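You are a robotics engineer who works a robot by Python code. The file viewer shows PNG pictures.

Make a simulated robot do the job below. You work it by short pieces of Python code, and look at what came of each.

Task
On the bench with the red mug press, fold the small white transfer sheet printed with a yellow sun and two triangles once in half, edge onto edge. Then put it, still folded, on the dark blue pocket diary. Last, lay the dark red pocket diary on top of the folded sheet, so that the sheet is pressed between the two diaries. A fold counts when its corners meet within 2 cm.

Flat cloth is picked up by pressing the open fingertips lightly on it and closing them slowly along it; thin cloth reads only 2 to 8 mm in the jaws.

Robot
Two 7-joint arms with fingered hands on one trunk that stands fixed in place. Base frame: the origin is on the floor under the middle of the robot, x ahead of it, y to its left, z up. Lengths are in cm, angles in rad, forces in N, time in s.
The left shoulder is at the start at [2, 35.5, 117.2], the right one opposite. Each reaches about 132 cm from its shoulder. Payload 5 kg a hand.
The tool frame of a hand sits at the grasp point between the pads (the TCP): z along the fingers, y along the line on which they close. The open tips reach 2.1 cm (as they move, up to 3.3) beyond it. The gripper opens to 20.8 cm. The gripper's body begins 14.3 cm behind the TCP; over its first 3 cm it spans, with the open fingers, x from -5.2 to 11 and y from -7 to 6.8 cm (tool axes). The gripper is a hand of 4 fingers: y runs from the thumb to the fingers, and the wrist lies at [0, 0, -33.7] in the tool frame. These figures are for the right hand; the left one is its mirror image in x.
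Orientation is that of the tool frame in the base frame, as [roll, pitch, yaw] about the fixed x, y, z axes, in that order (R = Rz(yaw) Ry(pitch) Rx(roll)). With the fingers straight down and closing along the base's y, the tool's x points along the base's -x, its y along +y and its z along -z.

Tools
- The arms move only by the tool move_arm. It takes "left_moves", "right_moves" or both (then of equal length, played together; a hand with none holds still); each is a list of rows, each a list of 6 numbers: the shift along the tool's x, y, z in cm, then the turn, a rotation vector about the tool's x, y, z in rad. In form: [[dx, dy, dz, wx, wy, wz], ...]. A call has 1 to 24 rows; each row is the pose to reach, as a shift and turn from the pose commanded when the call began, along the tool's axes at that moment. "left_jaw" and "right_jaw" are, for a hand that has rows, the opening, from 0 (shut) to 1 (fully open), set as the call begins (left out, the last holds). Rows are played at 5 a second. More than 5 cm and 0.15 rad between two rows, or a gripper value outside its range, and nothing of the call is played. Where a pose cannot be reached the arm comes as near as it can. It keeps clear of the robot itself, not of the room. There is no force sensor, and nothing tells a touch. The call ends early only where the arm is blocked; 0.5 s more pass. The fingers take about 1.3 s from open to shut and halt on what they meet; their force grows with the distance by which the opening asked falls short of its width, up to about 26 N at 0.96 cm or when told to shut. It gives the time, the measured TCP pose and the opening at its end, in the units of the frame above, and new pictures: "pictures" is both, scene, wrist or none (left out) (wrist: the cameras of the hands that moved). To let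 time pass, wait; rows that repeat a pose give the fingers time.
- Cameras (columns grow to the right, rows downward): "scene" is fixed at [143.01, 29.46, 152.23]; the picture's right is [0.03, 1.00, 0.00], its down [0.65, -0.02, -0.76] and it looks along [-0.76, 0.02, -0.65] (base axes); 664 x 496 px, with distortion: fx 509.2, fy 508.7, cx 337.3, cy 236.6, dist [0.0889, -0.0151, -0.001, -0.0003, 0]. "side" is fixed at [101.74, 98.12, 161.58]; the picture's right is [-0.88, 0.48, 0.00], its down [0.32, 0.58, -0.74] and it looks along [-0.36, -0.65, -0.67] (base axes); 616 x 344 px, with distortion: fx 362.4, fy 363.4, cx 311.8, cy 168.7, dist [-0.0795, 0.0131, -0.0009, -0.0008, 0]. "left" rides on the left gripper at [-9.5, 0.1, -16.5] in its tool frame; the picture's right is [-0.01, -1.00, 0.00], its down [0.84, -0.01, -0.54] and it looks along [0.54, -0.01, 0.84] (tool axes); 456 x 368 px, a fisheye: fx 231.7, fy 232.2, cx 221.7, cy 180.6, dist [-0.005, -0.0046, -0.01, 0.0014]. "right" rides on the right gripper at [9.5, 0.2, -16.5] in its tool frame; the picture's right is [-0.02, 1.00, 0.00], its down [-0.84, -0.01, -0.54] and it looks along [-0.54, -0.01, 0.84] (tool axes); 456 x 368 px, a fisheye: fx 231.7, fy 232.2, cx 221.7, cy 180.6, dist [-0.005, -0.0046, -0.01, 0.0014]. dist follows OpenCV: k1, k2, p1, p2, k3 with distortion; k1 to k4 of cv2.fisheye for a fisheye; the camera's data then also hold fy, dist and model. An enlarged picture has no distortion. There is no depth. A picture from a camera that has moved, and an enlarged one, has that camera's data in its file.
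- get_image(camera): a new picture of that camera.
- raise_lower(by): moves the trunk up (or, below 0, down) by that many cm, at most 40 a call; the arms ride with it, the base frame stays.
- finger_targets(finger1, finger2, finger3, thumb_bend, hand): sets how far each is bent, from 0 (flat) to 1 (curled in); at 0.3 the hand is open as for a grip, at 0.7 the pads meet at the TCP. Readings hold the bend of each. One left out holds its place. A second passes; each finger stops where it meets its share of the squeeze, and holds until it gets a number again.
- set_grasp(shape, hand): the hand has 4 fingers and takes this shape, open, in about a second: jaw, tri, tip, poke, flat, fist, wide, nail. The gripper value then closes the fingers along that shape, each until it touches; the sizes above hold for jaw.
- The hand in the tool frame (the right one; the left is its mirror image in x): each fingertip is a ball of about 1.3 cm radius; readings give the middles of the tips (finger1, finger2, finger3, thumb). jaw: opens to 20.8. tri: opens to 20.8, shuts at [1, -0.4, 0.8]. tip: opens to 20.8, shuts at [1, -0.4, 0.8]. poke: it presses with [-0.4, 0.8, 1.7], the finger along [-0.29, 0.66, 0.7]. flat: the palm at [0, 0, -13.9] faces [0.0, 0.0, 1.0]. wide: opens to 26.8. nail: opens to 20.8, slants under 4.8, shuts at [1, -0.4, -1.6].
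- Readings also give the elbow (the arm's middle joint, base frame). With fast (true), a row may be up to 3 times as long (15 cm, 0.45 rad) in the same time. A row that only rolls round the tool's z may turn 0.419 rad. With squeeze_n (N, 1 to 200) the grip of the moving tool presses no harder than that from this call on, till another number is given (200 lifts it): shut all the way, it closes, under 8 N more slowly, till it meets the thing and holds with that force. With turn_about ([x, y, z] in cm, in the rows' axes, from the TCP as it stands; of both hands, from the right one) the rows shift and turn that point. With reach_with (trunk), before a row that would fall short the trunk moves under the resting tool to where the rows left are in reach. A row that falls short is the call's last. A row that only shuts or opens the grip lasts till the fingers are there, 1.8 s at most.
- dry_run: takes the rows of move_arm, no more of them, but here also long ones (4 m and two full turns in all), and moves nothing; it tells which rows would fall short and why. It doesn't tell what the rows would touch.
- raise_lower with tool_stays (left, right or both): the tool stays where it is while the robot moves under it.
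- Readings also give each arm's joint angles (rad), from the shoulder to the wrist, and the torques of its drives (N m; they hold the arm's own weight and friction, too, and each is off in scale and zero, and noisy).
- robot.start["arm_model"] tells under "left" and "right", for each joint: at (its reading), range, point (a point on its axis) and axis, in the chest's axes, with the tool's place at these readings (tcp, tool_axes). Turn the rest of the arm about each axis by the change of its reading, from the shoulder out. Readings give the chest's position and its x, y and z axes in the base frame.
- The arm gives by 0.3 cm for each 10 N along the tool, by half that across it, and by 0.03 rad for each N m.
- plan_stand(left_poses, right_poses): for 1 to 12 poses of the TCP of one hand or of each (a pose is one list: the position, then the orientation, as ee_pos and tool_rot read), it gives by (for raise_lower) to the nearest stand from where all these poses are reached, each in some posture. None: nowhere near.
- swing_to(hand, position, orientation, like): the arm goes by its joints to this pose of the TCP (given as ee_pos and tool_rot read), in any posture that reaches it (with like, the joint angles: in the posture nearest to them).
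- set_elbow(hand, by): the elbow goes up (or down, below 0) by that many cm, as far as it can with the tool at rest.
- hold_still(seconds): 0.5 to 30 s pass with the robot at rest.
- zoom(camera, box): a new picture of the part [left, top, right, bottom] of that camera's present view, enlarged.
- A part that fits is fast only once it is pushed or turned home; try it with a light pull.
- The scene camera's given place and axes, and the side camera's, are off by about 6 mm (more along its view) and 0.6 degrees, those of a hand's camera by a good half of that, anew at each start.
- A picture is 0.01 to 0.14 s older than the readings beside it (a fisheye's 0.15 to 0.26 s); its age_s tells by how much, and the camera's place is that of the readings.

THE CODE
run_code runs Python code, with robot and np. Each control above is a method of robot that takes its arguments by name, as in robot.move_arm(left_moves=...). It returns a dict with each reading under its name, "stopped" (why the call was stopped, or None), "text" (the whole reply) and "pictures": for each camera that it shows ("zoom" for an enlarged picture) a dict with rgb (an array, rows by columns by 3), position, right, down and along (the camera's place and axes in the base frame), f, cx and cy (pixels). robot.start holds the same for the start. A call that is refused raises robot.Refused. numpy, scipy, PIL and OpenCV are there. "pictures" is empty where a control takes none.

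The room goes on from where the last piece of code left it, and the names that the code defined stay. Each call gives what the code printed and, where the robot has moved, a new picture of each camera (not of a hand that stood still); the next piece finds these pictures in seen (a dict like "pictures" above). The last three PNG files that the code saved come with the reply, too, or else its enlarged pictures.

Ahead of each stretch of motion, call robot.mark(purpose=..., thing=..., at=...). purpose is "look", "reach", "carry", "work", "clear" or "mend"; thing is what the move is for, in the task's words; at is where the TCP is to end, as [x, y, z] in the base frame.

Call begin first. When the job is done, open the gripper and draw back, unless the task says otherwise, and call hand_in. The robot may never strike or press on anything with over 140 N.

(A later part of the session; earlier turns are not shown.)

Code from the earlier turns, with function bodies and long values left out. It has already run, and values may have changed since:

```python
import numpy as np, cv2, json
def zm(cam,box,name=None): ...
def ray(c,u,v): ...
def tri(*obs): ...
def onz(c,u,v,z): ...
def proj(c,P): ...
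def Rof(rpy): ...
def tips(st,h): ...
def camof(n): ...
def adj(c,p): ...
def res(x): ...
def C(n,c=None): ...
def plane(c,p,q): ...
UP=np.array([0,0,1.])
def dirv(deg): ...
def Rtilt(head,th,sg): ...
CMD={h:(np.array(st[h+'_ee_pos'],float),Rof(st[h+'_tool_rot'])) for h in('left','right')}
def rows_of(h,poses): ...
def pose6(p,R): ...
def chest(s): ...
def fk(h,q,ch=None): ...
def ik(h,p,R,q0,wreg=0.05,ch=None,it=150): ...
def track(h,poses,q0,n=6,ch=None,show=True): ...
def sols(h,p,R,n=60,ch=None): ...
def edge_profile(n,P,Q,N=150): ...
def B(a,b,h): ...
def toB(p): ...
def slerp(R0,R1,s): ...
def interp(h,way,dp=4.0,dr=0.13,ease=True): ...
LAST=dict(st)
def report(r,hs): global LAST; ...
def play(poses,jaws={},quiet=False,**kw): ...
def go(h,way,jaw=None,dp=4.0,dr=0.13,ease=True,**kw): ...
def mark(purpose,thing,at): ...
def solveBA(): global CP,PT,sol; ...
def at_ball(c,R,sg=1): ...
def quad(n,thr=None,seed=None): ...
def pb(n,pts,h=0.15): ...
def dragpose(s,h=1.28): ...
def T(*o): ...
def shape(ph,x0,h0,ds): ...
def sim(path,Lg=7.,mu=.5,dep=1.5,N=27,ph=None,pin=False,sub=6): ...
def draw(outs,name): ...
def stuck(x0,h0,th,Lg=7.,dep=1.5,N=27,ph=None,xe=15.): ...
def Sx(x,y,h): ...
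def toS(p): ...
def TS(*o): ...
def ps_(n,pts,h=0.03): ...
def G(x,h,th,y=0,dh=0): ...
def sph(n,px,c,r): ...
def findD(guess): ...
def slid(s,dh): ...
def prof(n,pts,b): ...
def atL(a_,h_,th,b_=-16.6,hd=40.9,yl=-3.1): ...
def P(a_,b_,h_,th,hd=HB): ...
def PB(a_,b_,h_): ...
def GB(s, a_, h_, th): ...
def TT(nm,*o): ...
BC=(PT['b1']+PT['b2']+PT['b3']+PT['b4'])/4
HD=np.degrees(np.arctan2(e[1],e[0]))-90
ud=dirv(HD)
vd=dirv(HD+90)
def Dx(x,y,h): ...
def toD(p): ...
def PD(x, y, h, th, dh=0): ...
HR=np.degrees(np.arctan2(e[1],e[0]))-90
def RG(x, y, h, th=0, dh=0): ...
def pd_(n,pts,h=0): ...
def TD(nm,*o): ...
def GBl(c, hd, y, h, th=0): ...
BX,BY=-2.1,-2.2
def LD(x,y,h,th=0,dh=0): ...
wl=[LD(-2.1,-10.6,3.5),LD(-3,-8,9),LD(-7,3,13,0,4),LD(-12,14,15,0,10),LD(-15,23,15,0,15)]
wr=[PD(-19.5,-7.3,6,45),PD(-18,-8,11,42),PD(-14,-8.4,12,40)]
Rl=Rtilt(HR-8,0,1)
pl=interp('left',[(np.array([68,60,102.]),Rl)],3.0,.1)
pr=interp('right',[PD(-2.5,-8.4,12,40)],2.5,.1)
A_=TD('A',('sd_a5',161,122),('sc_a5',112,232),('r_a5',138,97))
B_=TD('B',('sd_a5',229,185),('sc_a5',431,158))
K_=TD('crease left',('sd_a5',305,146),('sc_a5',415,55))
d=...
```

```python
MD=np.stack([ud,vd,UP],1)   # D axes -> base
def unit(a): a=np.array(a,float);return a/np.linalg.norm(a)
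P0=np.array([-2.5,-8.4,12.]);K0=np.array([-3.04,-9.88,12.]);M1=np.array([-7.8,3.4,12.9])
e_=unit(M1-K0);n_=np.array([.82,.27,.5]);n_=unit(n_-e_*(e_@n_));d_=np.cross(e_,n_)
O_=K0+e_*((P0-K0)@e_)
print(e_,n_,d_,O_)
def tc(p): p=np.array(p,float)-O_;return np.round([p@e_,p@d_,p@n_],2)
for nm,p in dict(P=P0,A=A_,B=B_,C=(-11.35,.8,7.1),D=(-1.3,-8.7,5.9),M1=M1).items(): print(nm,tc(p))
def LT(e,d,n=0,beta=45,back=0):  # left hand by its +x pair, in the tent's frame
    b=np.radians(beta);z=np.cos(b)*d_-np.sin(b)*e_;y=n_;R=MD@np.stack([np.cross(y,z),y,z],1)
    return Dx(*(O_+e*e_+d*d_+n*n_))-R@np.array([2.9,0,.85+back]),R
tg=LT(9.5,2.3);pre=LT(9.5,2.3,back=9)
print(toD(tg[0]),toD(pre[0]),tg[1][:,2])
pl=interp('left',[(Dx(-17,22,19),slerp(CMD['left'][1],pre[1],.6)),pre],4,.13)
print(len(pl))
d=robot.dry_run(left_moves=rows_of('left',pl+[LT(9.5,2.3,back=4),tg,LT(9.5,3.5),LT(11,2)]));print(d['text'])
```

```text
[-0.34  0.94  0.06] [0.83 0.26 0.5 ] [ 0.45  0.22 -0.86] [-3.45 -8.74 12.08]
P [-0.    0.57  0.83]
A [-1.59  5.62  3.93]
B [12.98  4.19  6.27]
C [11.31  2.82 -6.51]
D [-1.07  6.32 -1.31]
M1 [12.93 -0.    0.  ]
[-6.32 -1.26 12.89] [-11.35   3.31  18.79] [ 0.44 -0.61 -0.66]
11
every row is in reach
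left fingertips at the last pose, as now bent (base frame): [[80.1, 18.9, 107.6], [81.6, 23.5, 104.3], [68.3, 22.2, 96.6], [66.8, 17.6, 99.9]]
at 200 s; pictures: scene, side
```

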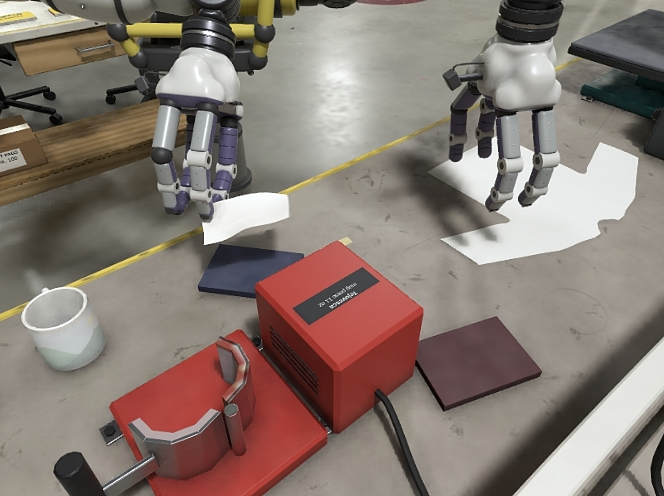

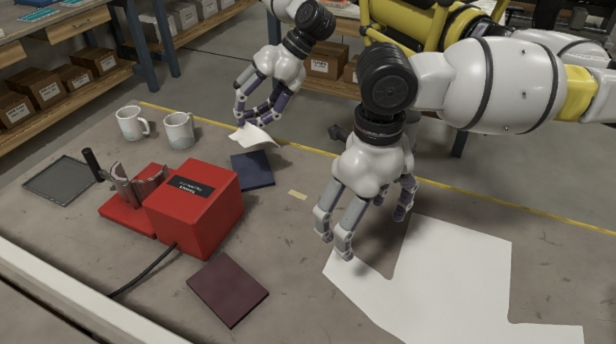

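```python
mark('mend','transfer sheet, sprung open',tg[0])
r=play({'left':pl},{'left':0.8})
zm('left',[120,70,330,260],'l_a6')
zm('scene',[170,150,320,290],'sc_a6')
zm('right',[150,130,330,310],'r_a6')
```

```text
t 202.8 stopped: None
left B [ 15.88 -22.87  20.15] err B [-0.01  0.07 -0.04] roterr [0.001, 0.006, -0.001] open 16.66 bend [0.38, 0.38, 0.38, 0.38]
  q [2.061, 1.15, -1.857, 2.086, -1.293, 0.766, -2.337] tau [43.88, -13.34, 31.46, -8.29, 0.36, -3.58, 0.42] elbow [24.05, 80.37, 127.41]
  tips tool [[-2.84, 9.64, 0.94], [2.84, 9.65, 0.85], [2.9, -9.59, 0.81], [-2.87, -9.63, 0.86]] 
  tips B [[21.03, -29.33, 25.94], [24.89, -26.57, 22.81], [10.78, -17.71, 13.19], [6.84, -20.47, 16.39]]
at 204 s; pictures: scene, left, side, 354_zoom.png, 355_zoom.png, 356_zoom.png
```

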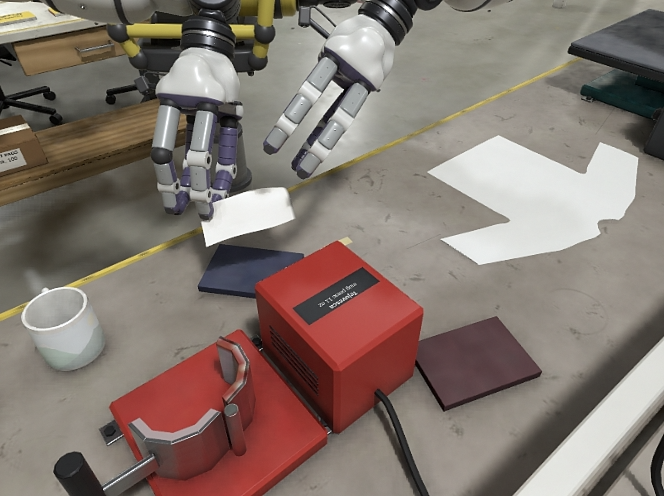

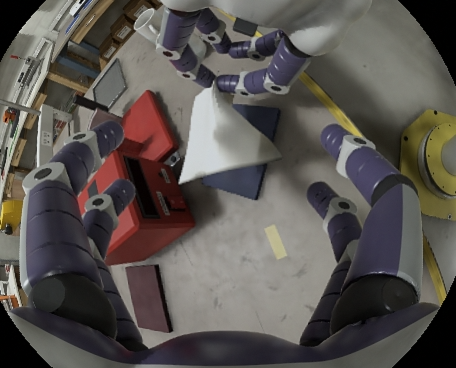

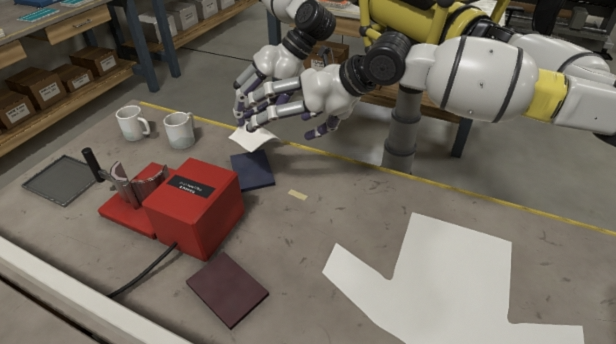

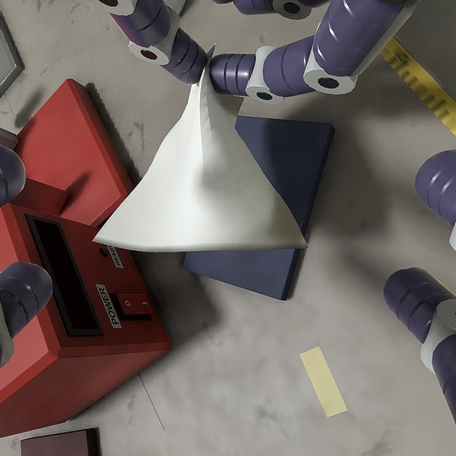

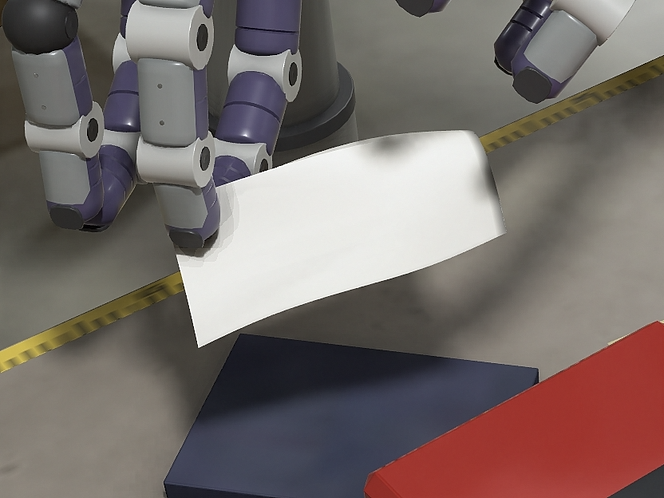

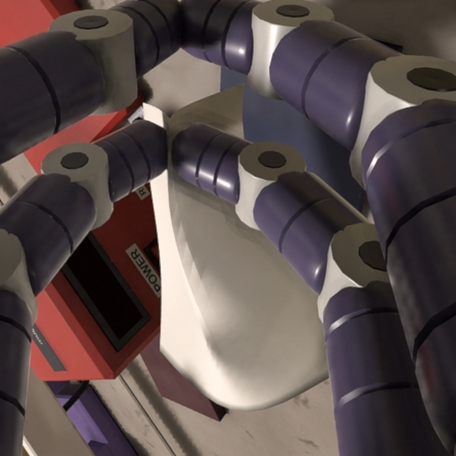

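```python
B_=TD('B',('l_a6',92,240),('sc_a6',506,233))
A_=TD('A',('r_a6',143,103),('sc_a6',198,347))
M_=TD('M',('l_a6',190,251),('sc_a6',474,132))
print('B',tc(B_),'A',tc(A_),'M',tc(M_))
for h in (6,7,8,9,10):
    c=toD(onz(C('l_a6'),307,247,BC[2]+h));print(h,c,tc(c),np.linalg.norm(c-M_).round(1),np.linalg.norm(c-B_).round(1),np.linalg.norm(c-P0).round(1))
print(np.linalg.norm(B_-P0))
for uv in [(207,85),(203,120),(201,160),(200,200),(200,250)]:
    print(uv,[tc(toD(onz(C('l_a6'),*uv,BC[2]+h))).tolist() for h in (12,13,14,15)])
```

```text
B [ 0.39  5.7  15.04] [0.95, 0.95]
A [ 2.78 -7.29  8.5 ] [0.03, 0.03]
M [-6.97  3.55 14.82] [0.13, 0.13]
B [12.46  2.37  8.43] A [-0.96  6.24  3.73] M [12.91 -1.24  1.69]
6 [-10.53   1.08   6.  ] [11.23  4.21 -6.31] 9.8 14.9 13.8
7 [-10.89   1.17   7.  ] [11.5   3.2  -6.09] 9.1 14.6 13.7
8 [-11.25   1.26   8.  ] [11.77  2.19 -5.86] 8.4 14.3 13.6
9 [-11.61   1.35   9.  ] [12.04  1.18 -5.63] 7.8 14.1 13.7
10 [-11.98   1.44  10.  ] [12.31  0.18 -5.41] 7.3 14.0 13.8
14.705623452838212
(207, 85) [[0.83, 0.71, 0.97], [1.62, -0.41, 0.94], [2.41, -1.52, 0.91], [3.2, -2.64, 0.87]]
(203, 120) [[3.29, 1.03, 1.2], [3.98, -0.11, 1.16], [4.66, -1.24, 1.11], [5.35, -2.37, 1.07]]
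(201, 160) [[6.1, 1.28, 1.28], [6.67, 0.14, 1.23], [7.23, -1.01, 1.19], [7.79, -2.15, 1.14]]
(200, 200) [[8.86, 1.49, 1.29], [9.31, 0.34, 1.24], [9.75, -0.81, 1.2], [10.19, -1.97, 1.15]]
(200, 250) [[12.22, 1.7, 1.22], [12.52, 0.54, 1.18], [12.82, -0.62, 1.13], [13.11, -1.79, 1.09]]
at 204 s; pictures: none, as the robot has not moved
```

```python
r=go('left',[LT(8.8,1.6,1.0)],jaw=0.62,dp=3.0,quiet=True)
r=play({'left':[LT(8.8,1.9,1.0),LT(8.8,2.3,1.0),LT(8.8,2.7,.95),LT(8.8,2.9,.9)]},{'left':0.1})
zm('left',[120,70,330,260],'l_a7')
zm('scene',[170,150,320,290],'sc_a7')
zm('right',[150,130,330,310],'r_a7')
```

```text
t 209.1 stopped: None
left B [ 16.2  -30.91  14.11] err B [-0.08 -0.04 -0.07] roterr [-0.001, -0.001, -0.001] open 4.26 bend [0.61, 0.61, 0.61, 0.62]
  q [1.962, 0.993, -1.901, 2.007, -1.41, 0.628, -2.255] tau [49.77, -9.37, 29.78, -3.31, 0.06, -3.74, 0.24] elbow [30.81, 76.2, 127.27]
  tips tool [[-2.87, 3.5, 0.92], [2.94, 3.47, 0.81], [2.88, -3.59, 0.82], [-2.9, -3.56, 0.97]] 
  tips B [[16.81, -34.55, 16.88], [20.73, -31.73, 13.65], [15.49, -28.54, 10.15], [11.6, -31.38, 13.34]]
at 210 s; pictures: scene, left, side, 360_zoom.png, 361_zoom.png, 362_zoom.png
```

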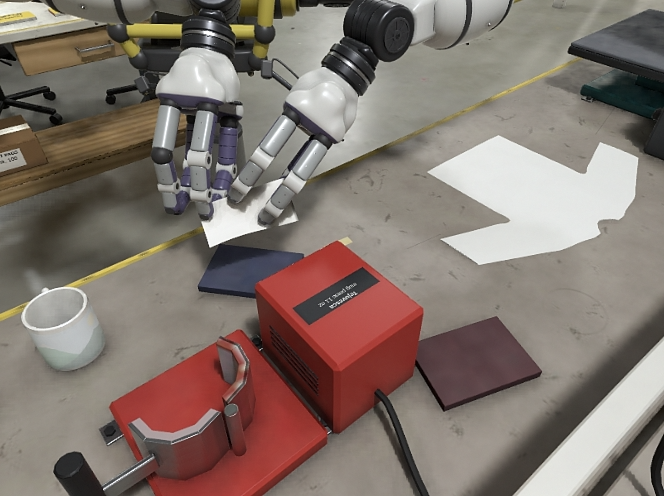

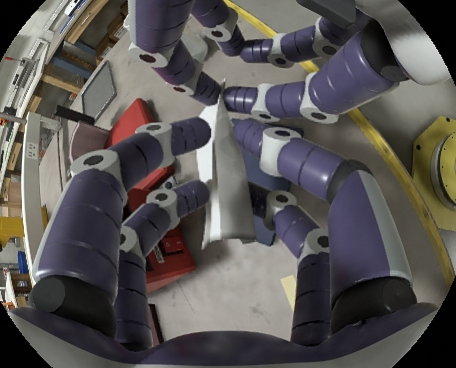

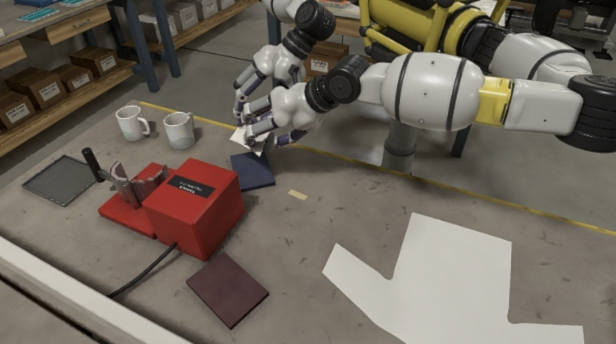

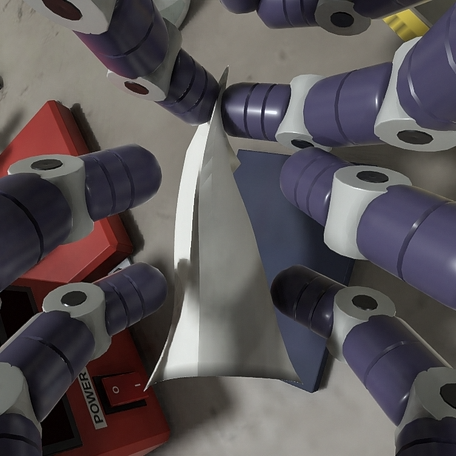

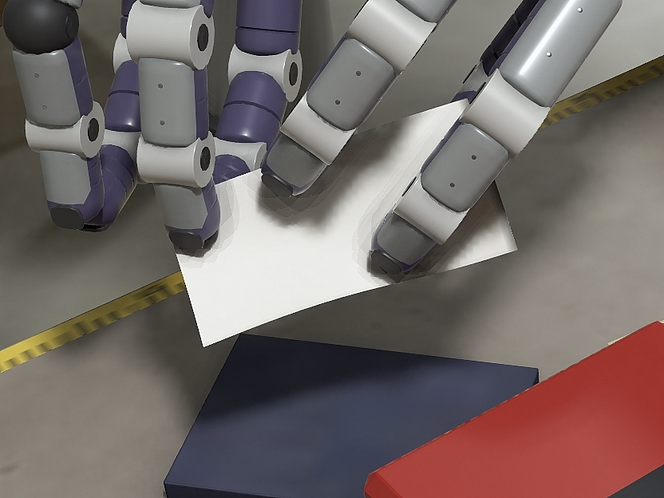

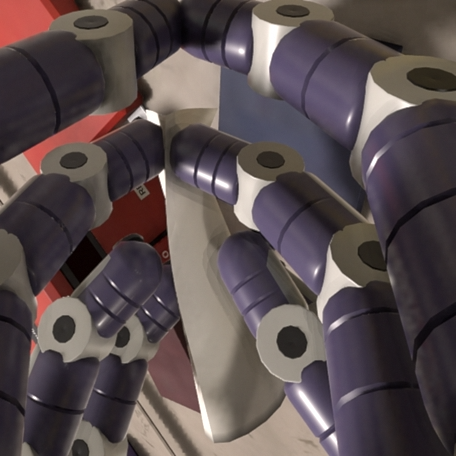

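```python
zm('left',[170,170,290,270],'l_a8')
zm('side',[220,105,300,175],'sd_a8')
zm('right',[170,130,350,330],'r_a8')
print(np.array(LAST['left_ee_pos']),[tc(toD(t)).tolist() for t in tips(LAST,'left')])
```

```text
[ 75.32  18.99 102.11] [[4.6, -1.1, 4.33], [8.78, 2.93, 4.3], [8.73, 2.89, -2.76], [4.54, -1.09, -2.73]]
at 212 s; pictures: 364_zoom.png, 365_zoom.png, 366_zoom.png
```

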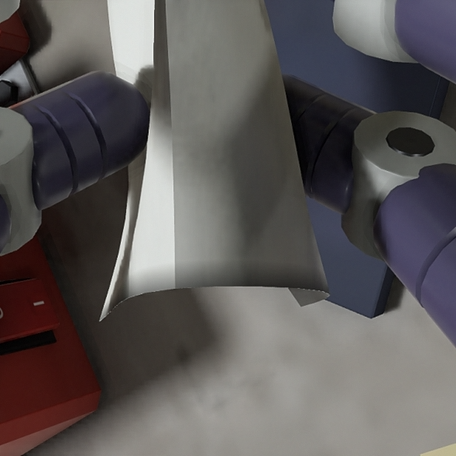

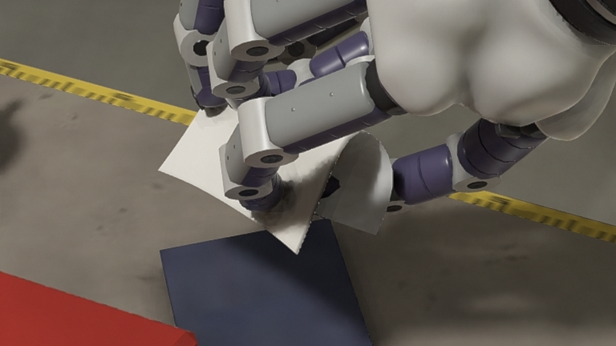

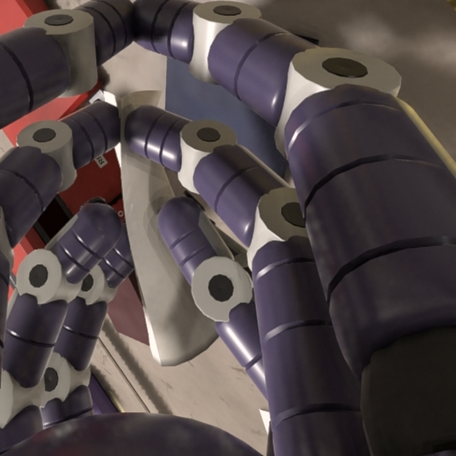

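```python
B_=TD('B',('l_a8',100,321),('sd_a8',298,254))
C_=TD('C',('l_a8',303,307),('sd_a8',378,235))
A_=TD('A',('r_a8',103,92),('sd_a8',158,170))
M_=TD('M',('l_a8',175,289),('r_a8',165,365),('sd_a8',350,137))
for nm,p in dict(A=A_,B=B_,C=C_,M=M_).items(): print(nm,tc(p),np.linalg.norm(p-P0).round(2),np.linalg.norm(p-M_).round(2))
```

```text
B [-3.5   6.11 10.91] [0.04, 0.04]
C [-8.24  4.    9.48] [0.02, 0.02]
A [ 2.68 -6.98  8.53] [0.01, 0.01]
M [-7.74  3.06 15.59] [0.12, 0.28, 0.4]
A [-0.64  6.23  3.74] 6.4 16.11
B [13.9   4.26  3.26] 14.59 7.0
C [13.42  2.89 -1.92] 13.9 6.2
M [12.76 -2.37  1.31] 13.1 0.0
at 212 s; pictures: none, as the robot has not moved
```

```python
def frameS(th,dh=0):
    R=Rtilt(HD+dh,th,1);return R[:,2],dirv(HD+dh+90),R[:,1]   # f, along the crease, normal
def LS(pin,th,y,f,beta,pair=1,n=0,dh=0):  # left hand by one pair, relative to the right pinch (D coordinates)
    F,Y,N=frameS(th,dh);b=np.radians(beta);z=np.cos(b)*F-np.sin(b)*Y;R=np.stack([np.cross(N,z),N,z],1)
    return Dx(*pin)+y*Y+f*F+n*N-R@np.array([2.9*pair,0,.85]),R
F,Y,N=frameS(40)
q=CMD['left'][0]+CMD['left'][1]@np.array([2.9,0,.85])-Dx(*P0);print(q@Y,q@F,q@N,np.linalg.norm(q))
L0=np.linalg.norm(q)-.05;a0=np.degrees(np.arctan2(q@F,q@Y));n0=q@N
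end=LS(P0,40,0,0,38)[1]
pl=[]
for s in (.15,.4,.65,.88,1):
    a=np.radians(a0+25*s);nn=n0*(1-s);rr=np.sqrt(L0**2-nn**2)
    R=slerp(CMD['left'][1],end,s);pl.append((Dx(*P0)+rr*np.cos(a)*Y+rr*np.sin(a)*F+nn*N-R@np.array([2.9,0,.85]),R))
zp=[LS(P0,40,4.2,.4,37,-1),LS(P0,40,7.5,.5,28,-1),LS(P0,40,11.5,.6,12,-1)]
d=robot.dry_run(left_moves=rows_of('left',pl+zp));print(d['text'])
if 'every row is in reach' in d['text']:
    mark('work','transfer sheet',pl[-1][0])
    r=robot.finger_targets(hand='left',finger1=.655,finger2=.72,finger3=.72,thumb_bend=.655);report(r,['left'])
    r=play({'left':pl})
    zm('left',[150,70,330,270],'l_a9')
    zm('side',[215,105,305,180],'sd_a9')
    zm('scene',[170,160,320,300],'sc_a9')
```

```text
8.799335886367714 -0.10583272840912623 -2.3288808214783043 9.102922524561587
every row is in reach
left fingertips at the last pose, as now bent (base frame): [[80.9, 22.7, 102.5], [82.8, 28.0, 101.5], [79.4, 28.8, 98.6], [77.5, 23.4, 99.5]]
t 215.5 stopped: None
left B [ 16.19 -30.91  14.13] err B [-0.09 -0.04 -0.05] roterr [-0.002, 0.001, -0.001] open 3.77 bend [0.64, 0.7, 0.7, 0.65]
  q [1.963, 0.995, -1.901, 2.007, -1.412, 0.628, -2.253] tau [47.3, -8.03, 30.45, -5.76, 0.03, -3.47, 0.24] elbow [30.81, 76.2, 127.27]
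  tips tool [[-2.84, 2.79, 0.83], [2.89, 1.33, 0.73], [2.85, -1.37, 0.7], [-2.88, -2.52, 0.85]] 
  tips B [[16.3, -34.15, 16.59], [19.11, -30.71, 12.68], [17.09, -29.48, 11.37], [12.37, -31.76, 13.94]]
t 217.0 stopped: None
left B [ 18.18 -33.65  12.38] err B [-0.02  0.03 -0.04] roterr [0.002, -0.002, 0.0] open 3.67 bend [0.65, 0.7, 0.7, 0.65]
  q [1.789, 0.97, -1.777, 1.861, -1.162, 0.623, -2.883] tau [51.9, -5.93, 31.25, -1.77, 1.18, -3.93, 0.06] elbow [33.53, 75.59, 123.13]
  tips tool [[-2.96, 2.59, 0.95], [2.86, 1.37, 0.75], [2.88, -1.3, 0.74], [-2.88, -2.52, 0.85]] 
  tips B [[16.8, -36.53, 14.87], [21.21, -34.44, 11.46], [19.9, -32.87, 9.74], [14.34, -33.45, 11.61]]
at 218 s; pictures: scene, left, side, 370_zoom.png, 371_zoom.png, 372_zoom.png
```

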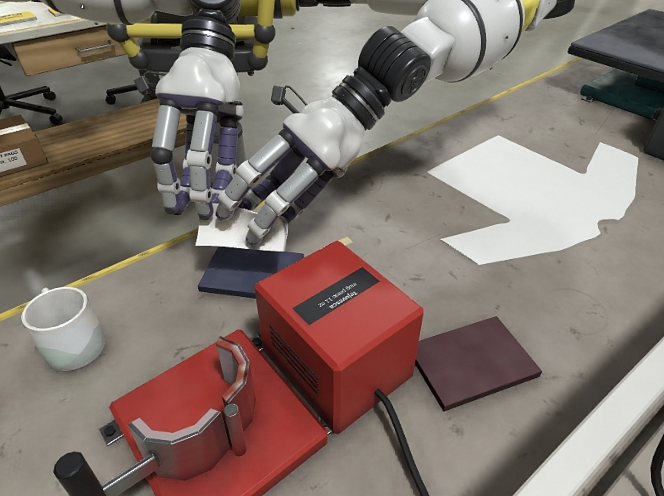

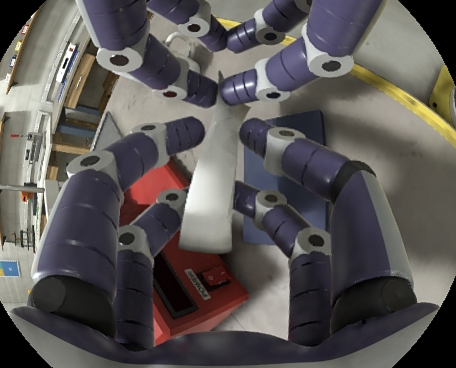

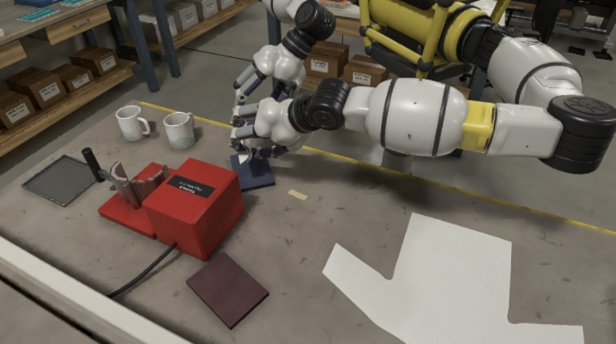

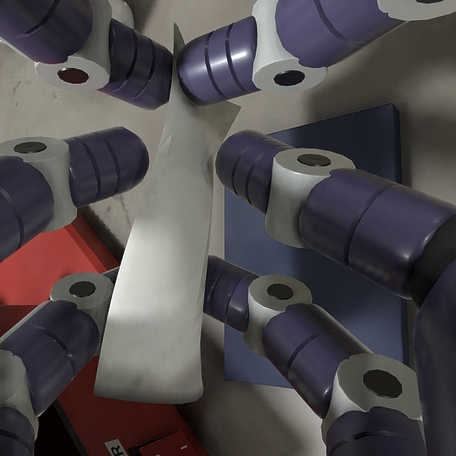

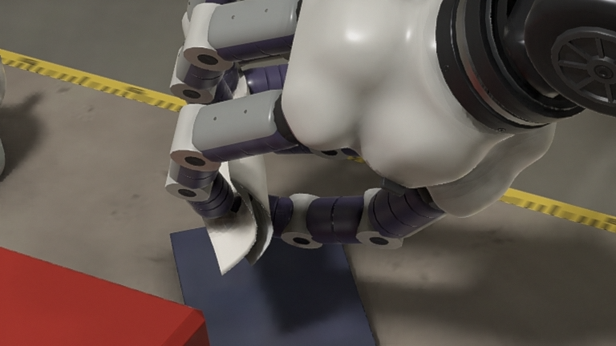

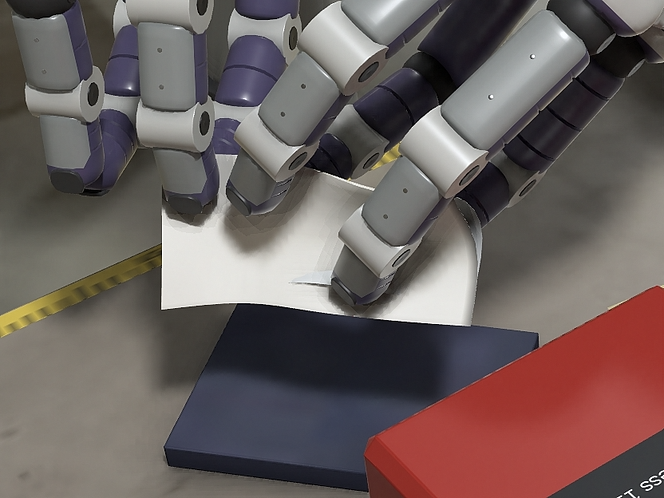

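```python
def onS(n,u,v,pin=None,th=40,dh=0,off=0):
    pin=P0 if pin is None else pin
    F,Y,N=frameS(th,dh);o=Dx(*pin);c=C(n)
    p0=onz(c,u,v,90.);p1=onz(c,u,v,110.);s=((o+off*N-p0)@N)/((p1-p0)@N);q=p0+s*(p1-p0)-o
    return np.round([q@Y,q@F],2)
def inS(p,pin=None,th=40,dh=0):
    pin=P0 if pin is None else pin
    F,Y,N=frameS(th,dh);q=Dx(*p)-Dx(*pin);return np.round([q@Y,q@F,q@N],2)
for uv in [(161,309),(163,200),(222,155),(310,170),(372,190),(462,200),(482,235),(471,326),(400,322),(250,303)]: print(uv,onS('sc_a9',*uv))
B_=TD('B',('sd_a9',222,274),('sc_a9',471,326));print(inS(B_))
print([inS(toD(t)).tolist() for t in tips(LAST,'left')])
for off in (-2,-1,0,1): print('C',off,onS('sd_a9',250,263,off=off))
for uv in [(175,22),(150,403),(239,106)]: print(uv,[onS('l_a9',*uv,off=o).tolist() for o in (-2,-1)])
zm('right',[150,100,350,330],'r_a9')
```

```text
(161, 309) [-1.33  6.26]
(163, 200) [-1.8   1.27]
(222, 155) [ 0.78 -1.08]
(310, 170) [ 4.99 -0.83]
(372, 190) [ 7.98 -0.24]
(462, 200) [12.18 -0.23]
(482, 235) [13.27  1.23]
(471, 326) [13.22  5.36]
(400, 322) [9.95 5.56]
(250, 303) [2.86 5.51]
B [1.16 4.86 8.19] [0.08, 0.08]
[13.26  5.27  0.35]
[[3.58, 0.2, 2.53], [8.28, 3.64, 1.32], [8.31, 3.64, -1.35], [3.71, 0.17, -2.58]]
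C -2 [10.95  5.14]
C -1 [12.66  4.13]
C 0 [14.37  3.11]
C 1 [16.07  2.09]
(175, 22) [[166.24, -261.17], [95.16, -151.08]]
(150, 403) [[-1.16, -63.35], [3.43, -42.67]]
(239, 106) [[2.01, -1.94], [5.17, -9.02]]
at 221 s; pictures: 374_zoom.png
```

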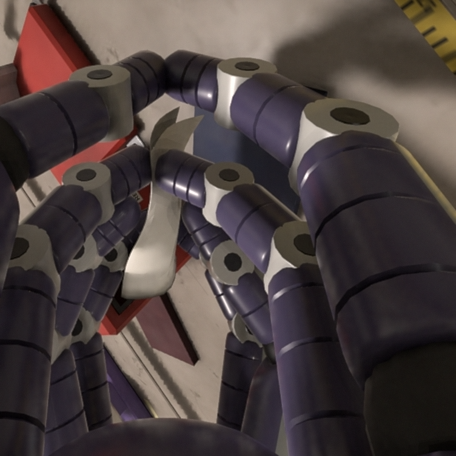

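```python
pl=[CMD['left']]*2+interp('left',[LS(P0,40,4.6,.25,37,-1),LS(P0,40,7.2,0.0,30,-1)],0.9,.05)
mark('work','transfer sheet',pl[-1][0])
r=play({'left':pl},{'left':0.024})
zm('left',[150,70,330,270],'l_b1')
zm('side',[215,105,305,180],'sd_b1')
zm('scene',[170,160,320,300],'sc_b1')
```

```text
t 223.8 stopped: None
left B [ 20.55 -31.12  12.85] err B [-0.19 -0.08  0.  ] roterr [-0.005, -0.002, 0.003] open 0.34 bend [0.68, 0.7, 0.7, 0.69]
  q [1.895, 0.991, -1.861, 1.915, -1.353, 0.649, -2.688] tau [51.96, -6.75, 30.23, -8.42, -0.08, -3.27, 0.32] elbow [31.71, 76.4, 125.83]
  tips tool [[-2.96, 1.64, 0.85], [2.86, 1.33, 0.83], [2.94, -1.32, 0.87], [-2.96, -1.54, 0.82]] 
  tips B [[18.77, -33.64, 14.48], [23.68, -31.61, 12.07], [22.44, -30.08, 10.3], [17.2, -31.77, 12.44]]
at 225 s; pictures: scene, left, side, 376_zoom.png, 377_zoom.png, 378_zoom.png
```

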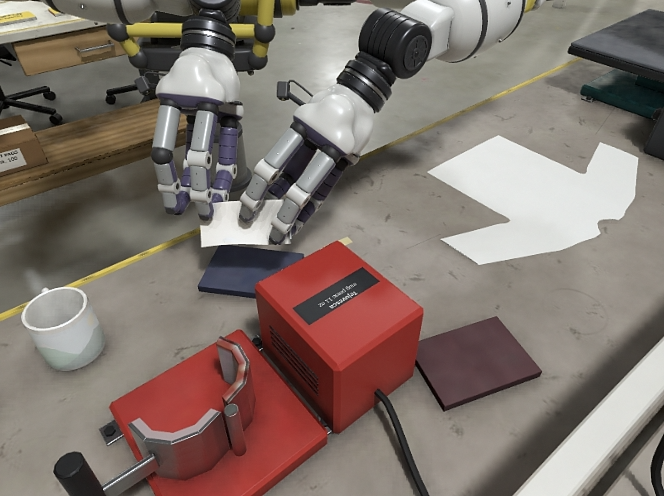

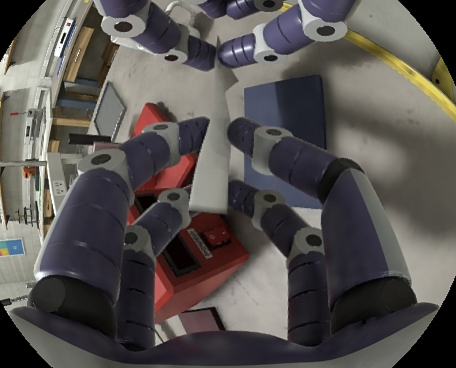

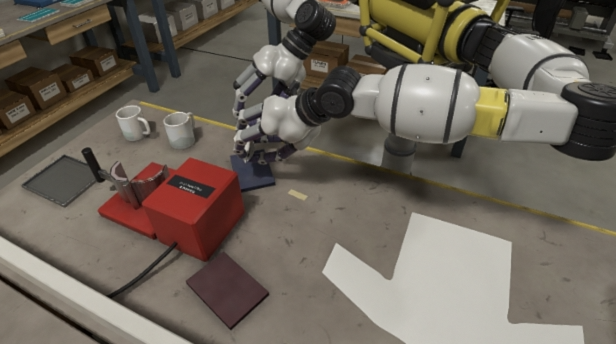

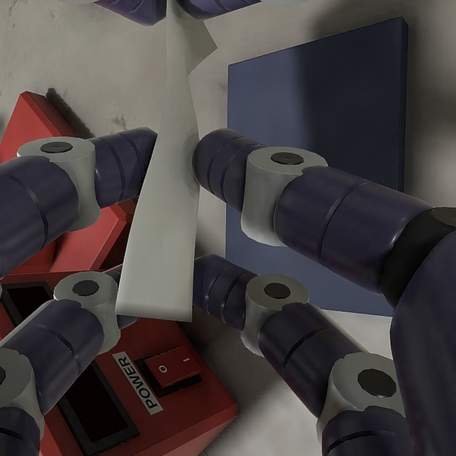

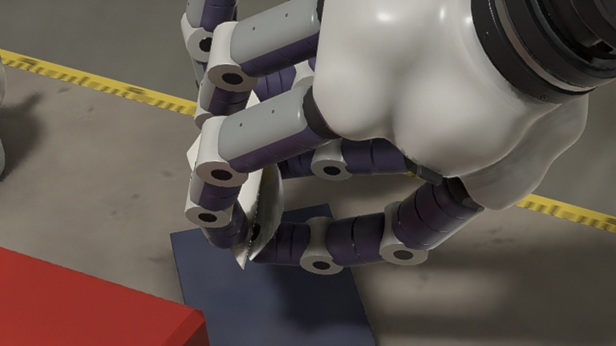

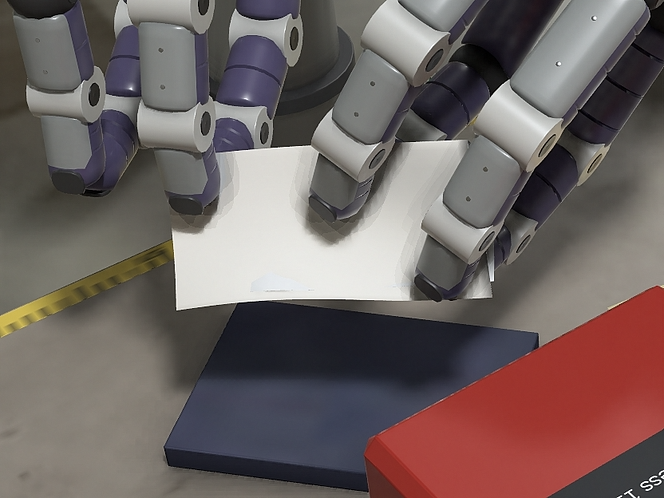

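```python
for uv in [(177,310),(172,215),(222,151),(310,146),(395,141),(466,141),(492,297),(496,275),(410,299),(250,303)]: print(uv,onS('sc_b1',*uv))
B_=TD('B',('sd_b1',243,269),('sc_b1',492,297));print(inS(B_))
print([inS(toD(t)).tolist() for t in tips(LAST,'left')])
zm('right',[170,130,310,290],'r_b2')
zm('side',[232,135,282,170],'sd_b2')
zm('scene',[190,180,300,260],'sc_b2')
```

```text
(177, 310) [-0.56  6.22]
(172, 215) [-1.29  1.91]
(222, 151) [ 0.75 -1.26]
(310, 146) [ 4.87 -1.92]
(395, 141) [ 8.8  -2.55]
(466, 141) [12.06 -2.89]
(492, 297) [14.04  3.95]
(496, 275) [14.11  2.95]
(410, 299) [10.29  4.47]
(250, 303) [2.86 5.51]
B [-0.06  5.59  8.92] [0.04, 0.04]
[13.99  3.93 -0.11]
[[6.95, -0.09, 1.59], [12.0, 2.82, 1.29], [12.05, 2.9, -1.36], [6.97, -0.1, -1.59]]
at 227 s; pictures: 380_zoom.png, 381_zoom.png, 382_zoom.png
```

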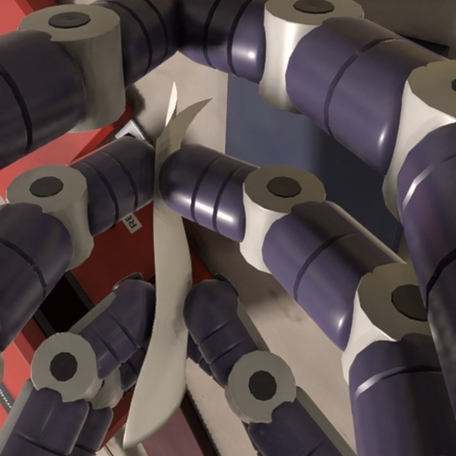

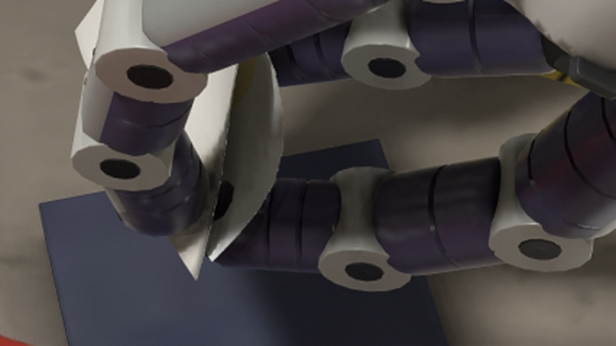

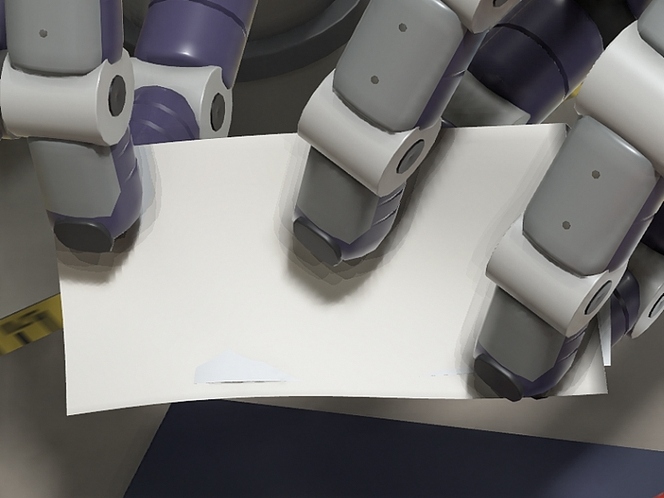

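```python
pl=interp('left',[LS(P0,40,9.3,-.7,22,-1),LS(P0,40,11.4,-1.3,12,-1)],0.9,.06)
mark('work','transfer sheet',pl[-1][0])
r=robot.finger_targets(hand='left',finger1=.69,finger2=.665,finger3=.665,thumb_bend=.69);report(r,['left'])
r=play({'left':pl})
zm('left',[150,70,330,270],'l_b3')
zm('side',[215,105,305,180],'sd_b3')
zm('scene',[190,175,310,265],'sc_b3')
```

```text
t 228.1 stopped: None
left B [ 20.81 -31.07  12.9 ] err B [ 0.07 -0.03  0.05] roterr [-0.004, 0.002, 0.003] open 1.59 bend [0.69, 0.66, 0.66, 0.69]
  q [1.897, 0.991, -1.861, 1.915, -1.354, 0.651, -2.684] tau [51.61, -9.76, 31.54, -5.29, 0.24, -3.85, 0.01] elbow [31.71, 76.4, 125.83]
  tips tool [[-2.89, 1.59, 0.9], [2.92, 2.29, 0.86], [2.94, -2.33, 0.83], [-2.87, -1.49, 0.78]] 
  tips B [[19.08, -33.58, 14.43], [24.47, -32.11, 12.7], [22.2, -29.4, 9.73], [17.57, -31.7, 12.51]]
t 230.0 stopped: None
left B [ 23.03 -27.14  14.72] err B [-0.03  0.02  0.15] roterr [-0.006, 0.0, -0.002] open 1.59 bend [0.69, 0.66, 0.66, 0.69]
  q [2.077, 0.955, -1.965, 2.033, -1.731, 0.848, -2.234] tau [48.9, -12.97, 29.0, -7.98, -1.24, -2.8, 0.14] elbow [31.1, 75.32, 131.81]
  tips tool [[-2.89, 1.59, 0.9], [2.92, 2.29, 0.86], [2.94, -2.33, 0.83], [-2.87, -1.49, 0.78]] 
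  tips B [[21.65, -30.16, 15.54], [26.81, -27.43, 15.09], [24.52, -24.74, 12.12], [20.1, -28.3, 13.63]]
at 231 s; pictures: scene, left, side, 385_zoom.png, 386_zoom.png, 387_zoom.png
```

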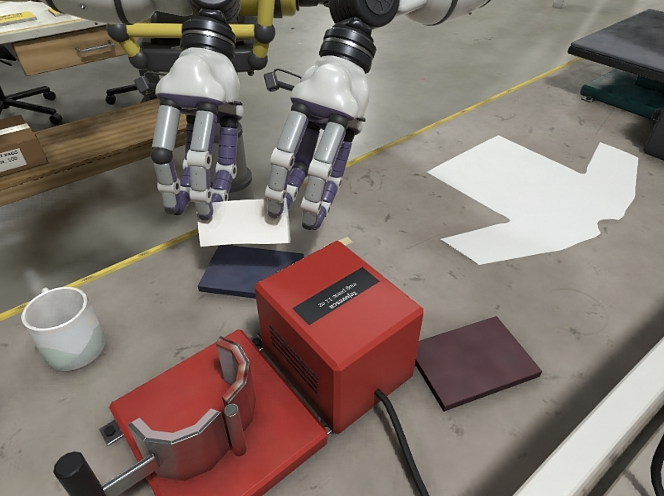

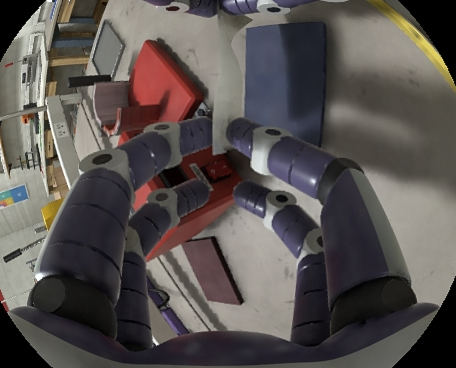

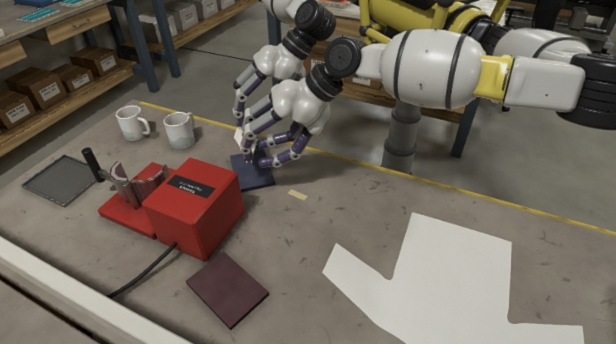

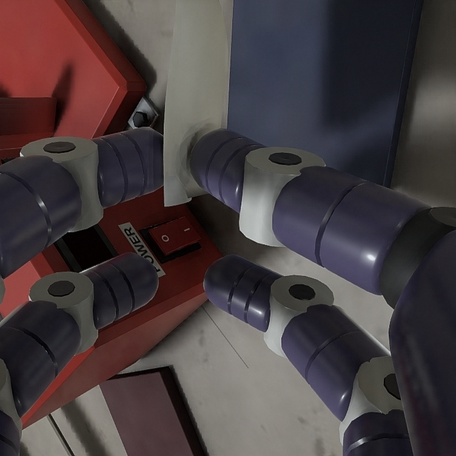

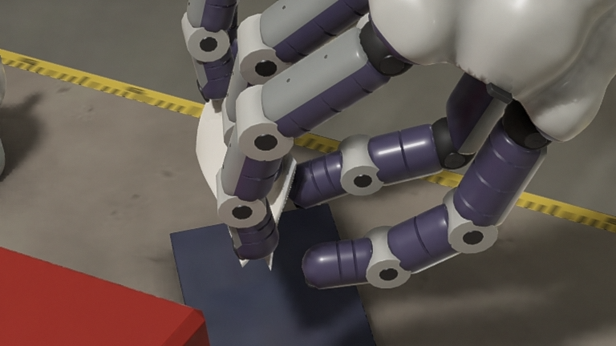

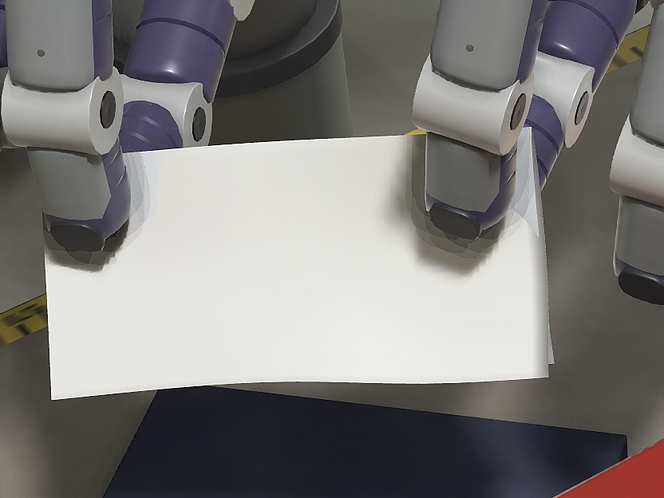

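```python
for uv in [(52,400),(44,212),(140,152),(330,138),(530,127),(548,377),(554,363)]: print(uv,onS('sc_b3',*uv))
B_=TD('B',('sd_b3',241,266),('sc_b3',548,377));print(inS(B_))
C_=TD('C',('sd_b3',271,270),('sc_b3',554,363));print(inS(C_),np.linalg.norm(B_-C_))
print([inS(toD(t)).tolist() for t in tips(LAST,'left')])
zm('right',[170,130,310,290],'r_b3')
```

```text
(52, 400) [-0.95  6.28]
(44, 212) [-1.81  0.79]
(140, 152) [ 0.92 -1.28]
(330, 138) [ 6.61 -2.28]
(530, 127) [12.5  -3.21]
(548, 377) [13.83  3.91]
(554, 363) [13.96  3.49]
B [0.01 5.42 9.04] [0.03, 0.03]
[13.82  3.89  0.02]
C [-1.69  5.14  8.07] [0.02, 0.02]
[13.54  3.53 -1.9 ] 1.9760933871076745
[[11.4, -1.4, 1.67], [17.09, -0.23, 2.36], [17.1, -0.23, -2.26], [11.43, -1.49, -1.41]]
at 234 s; pictures: 389_zoom.png
```

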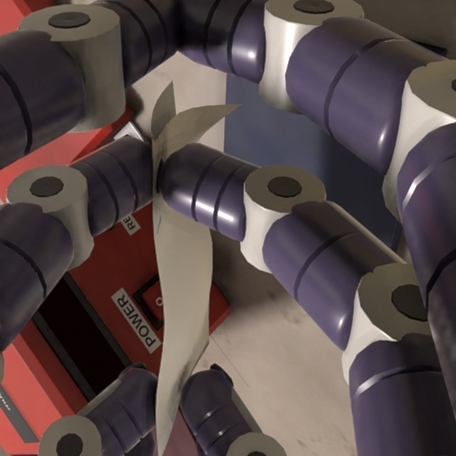

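```python
PY=BY-5.3
way=[(-2.5,-8.4,12,40),(-1.6,-8.0,9.8,42),(-0.9,PY,7.6,44),(-1.0,PY,6.2,45),(-1.9,PY,5.1,45),(-3.0,PY,4.15,44),(-4.1,PY,3.3,43),(-4.9,PY,2.85,42),(-5.2,PY,2.65,42)]
pr=[PD(*w) for w in way[1:]]
pl=[LS(w[:3],w[3],11.38,.55,8,-1) for w in way[1:]]
p0=[CMD['left'],LS(P0,40,11.42,-.4,10,-1),LS(P0,40,11.38,.55,8,-1)]
d=robot.dry_run(left_moves=rows_of('left',p0+pl),right_moves=rows_of('right',[CMD['right']]*3+pr));print(d['text'])
if 'every row is in reach' in d['text']:
    mark('carry','folded transfer sheet',pr[-1][0])
    r=play({'left':[CMD['left']]+p0},{'left':0.0},squeeze_n=10)
    r=play({'left':pl,'right':pr})
    zm('left',[150,20,330,220],'l_b4')
    zm('side',[215,120,305,195],'sd_b4')
    zm('scene',[180,210,330,310],'sc_b4')
```

```text
every row is in reach
left fingertips at the last pose, as now bent (base frame): [[77.9, 24.1, 92.7], [80.1, 29.5, 92.6], [76.7, 30.2, 89.6], [75.6, 24.6, 90.7]]
right fingertips at the last pose, as now bent (base frame): [[71.9, 7.8, 91.2], [73.2, 13.4, 91.7], [75.2, 13.0, 92.8], [73.2, 7.4, 92.5]]
t 237.6 stopped: None
left B [ 23.51 -28.08  13.42] err B [-0.2  -0.08  0.11] roterr [-0.002, -0.001, -0.002] open 0.0 bend [0.7, 0.7, 0.7, 0.7]
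  q [2.072, 0.904, -1.979, 2.028, -1.81, 0.892, -2.142] tau [51.29, -10.67, 29.38, -8.77, -1.7, -2.11, 0.03] elbow [32.64, 73.55, 132.05]
  tips tool [[-2.95, 1.33, 1.01], [2.91, 1.03, 1.04], [2.92, -1.16, 1.02], [-3.0, -1.31, 0.93]] 
  tips B [[22.09, -31.13, 13.83], [26.7, -27.6, 12.98], [25.61, -26.31, 11.58], [20.71, -29.58, 12.2]]
t 239.9 stopped: None
left B [ 22.65 -25.32   3.96] err B [ 0.01  0.04 -0.  ] roterr [-0.003, 0.004, 0.0] open 0.0 bend [0.7, 0.71, 0.7, 0.7]
  q [1.943, 0.97, -2.026, 2.131, -2.1, 0.829, -1.988] tau [48.47, -9.13, 30.69, -4.52, -2.03, -2.53, 0.27] elbow [31.93, 75.63, 127.4]
  tips tool [[-2.91, 1.29, 0.91], [2.92, 0.89, 0.87], [2.87, -1.06, 0.94], [-3.06, -1.18, 0.93]] 
  tips B [[21.21, -28.26, 4.45], [25.74, -24.66, 3.63], [24.78, -23.64, 2.27], [19.9, -26.97, 2.79]]
right B [  9.05 -35.98   4.56] err B [ 0.06 -0.01 -0.05] roterr [0.004, -0.002, 0.001] open 0.0 bend [0.7, 0.72, 0.68, 0.7]
  q [1.84, -0.031, -1.82, 1.703, -2.026, 1.557, 1.984] tau [71.36, 5.25, 22.68, -10.43, -3.8, 1.0, -0.67] elbow [51.58, -30.65, 129.62]
  tips tool [[2.93, 1.11, 0.9], [-2.87, 0.61, 0.66], [-2.83, -1.56, 1.08], [2.99, -0.8, 0.79]] 
  tips B [[6.69, -37.72, 3.14], [11.23, -34.11, 3.67], [12.43, -35.57, 4.81], [7.51, -38.78, 4.51]]
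at 241 s; pictures: scene, right, left, side, 393_zoom.png, 394_zoom.png, 395_zoom.png
```

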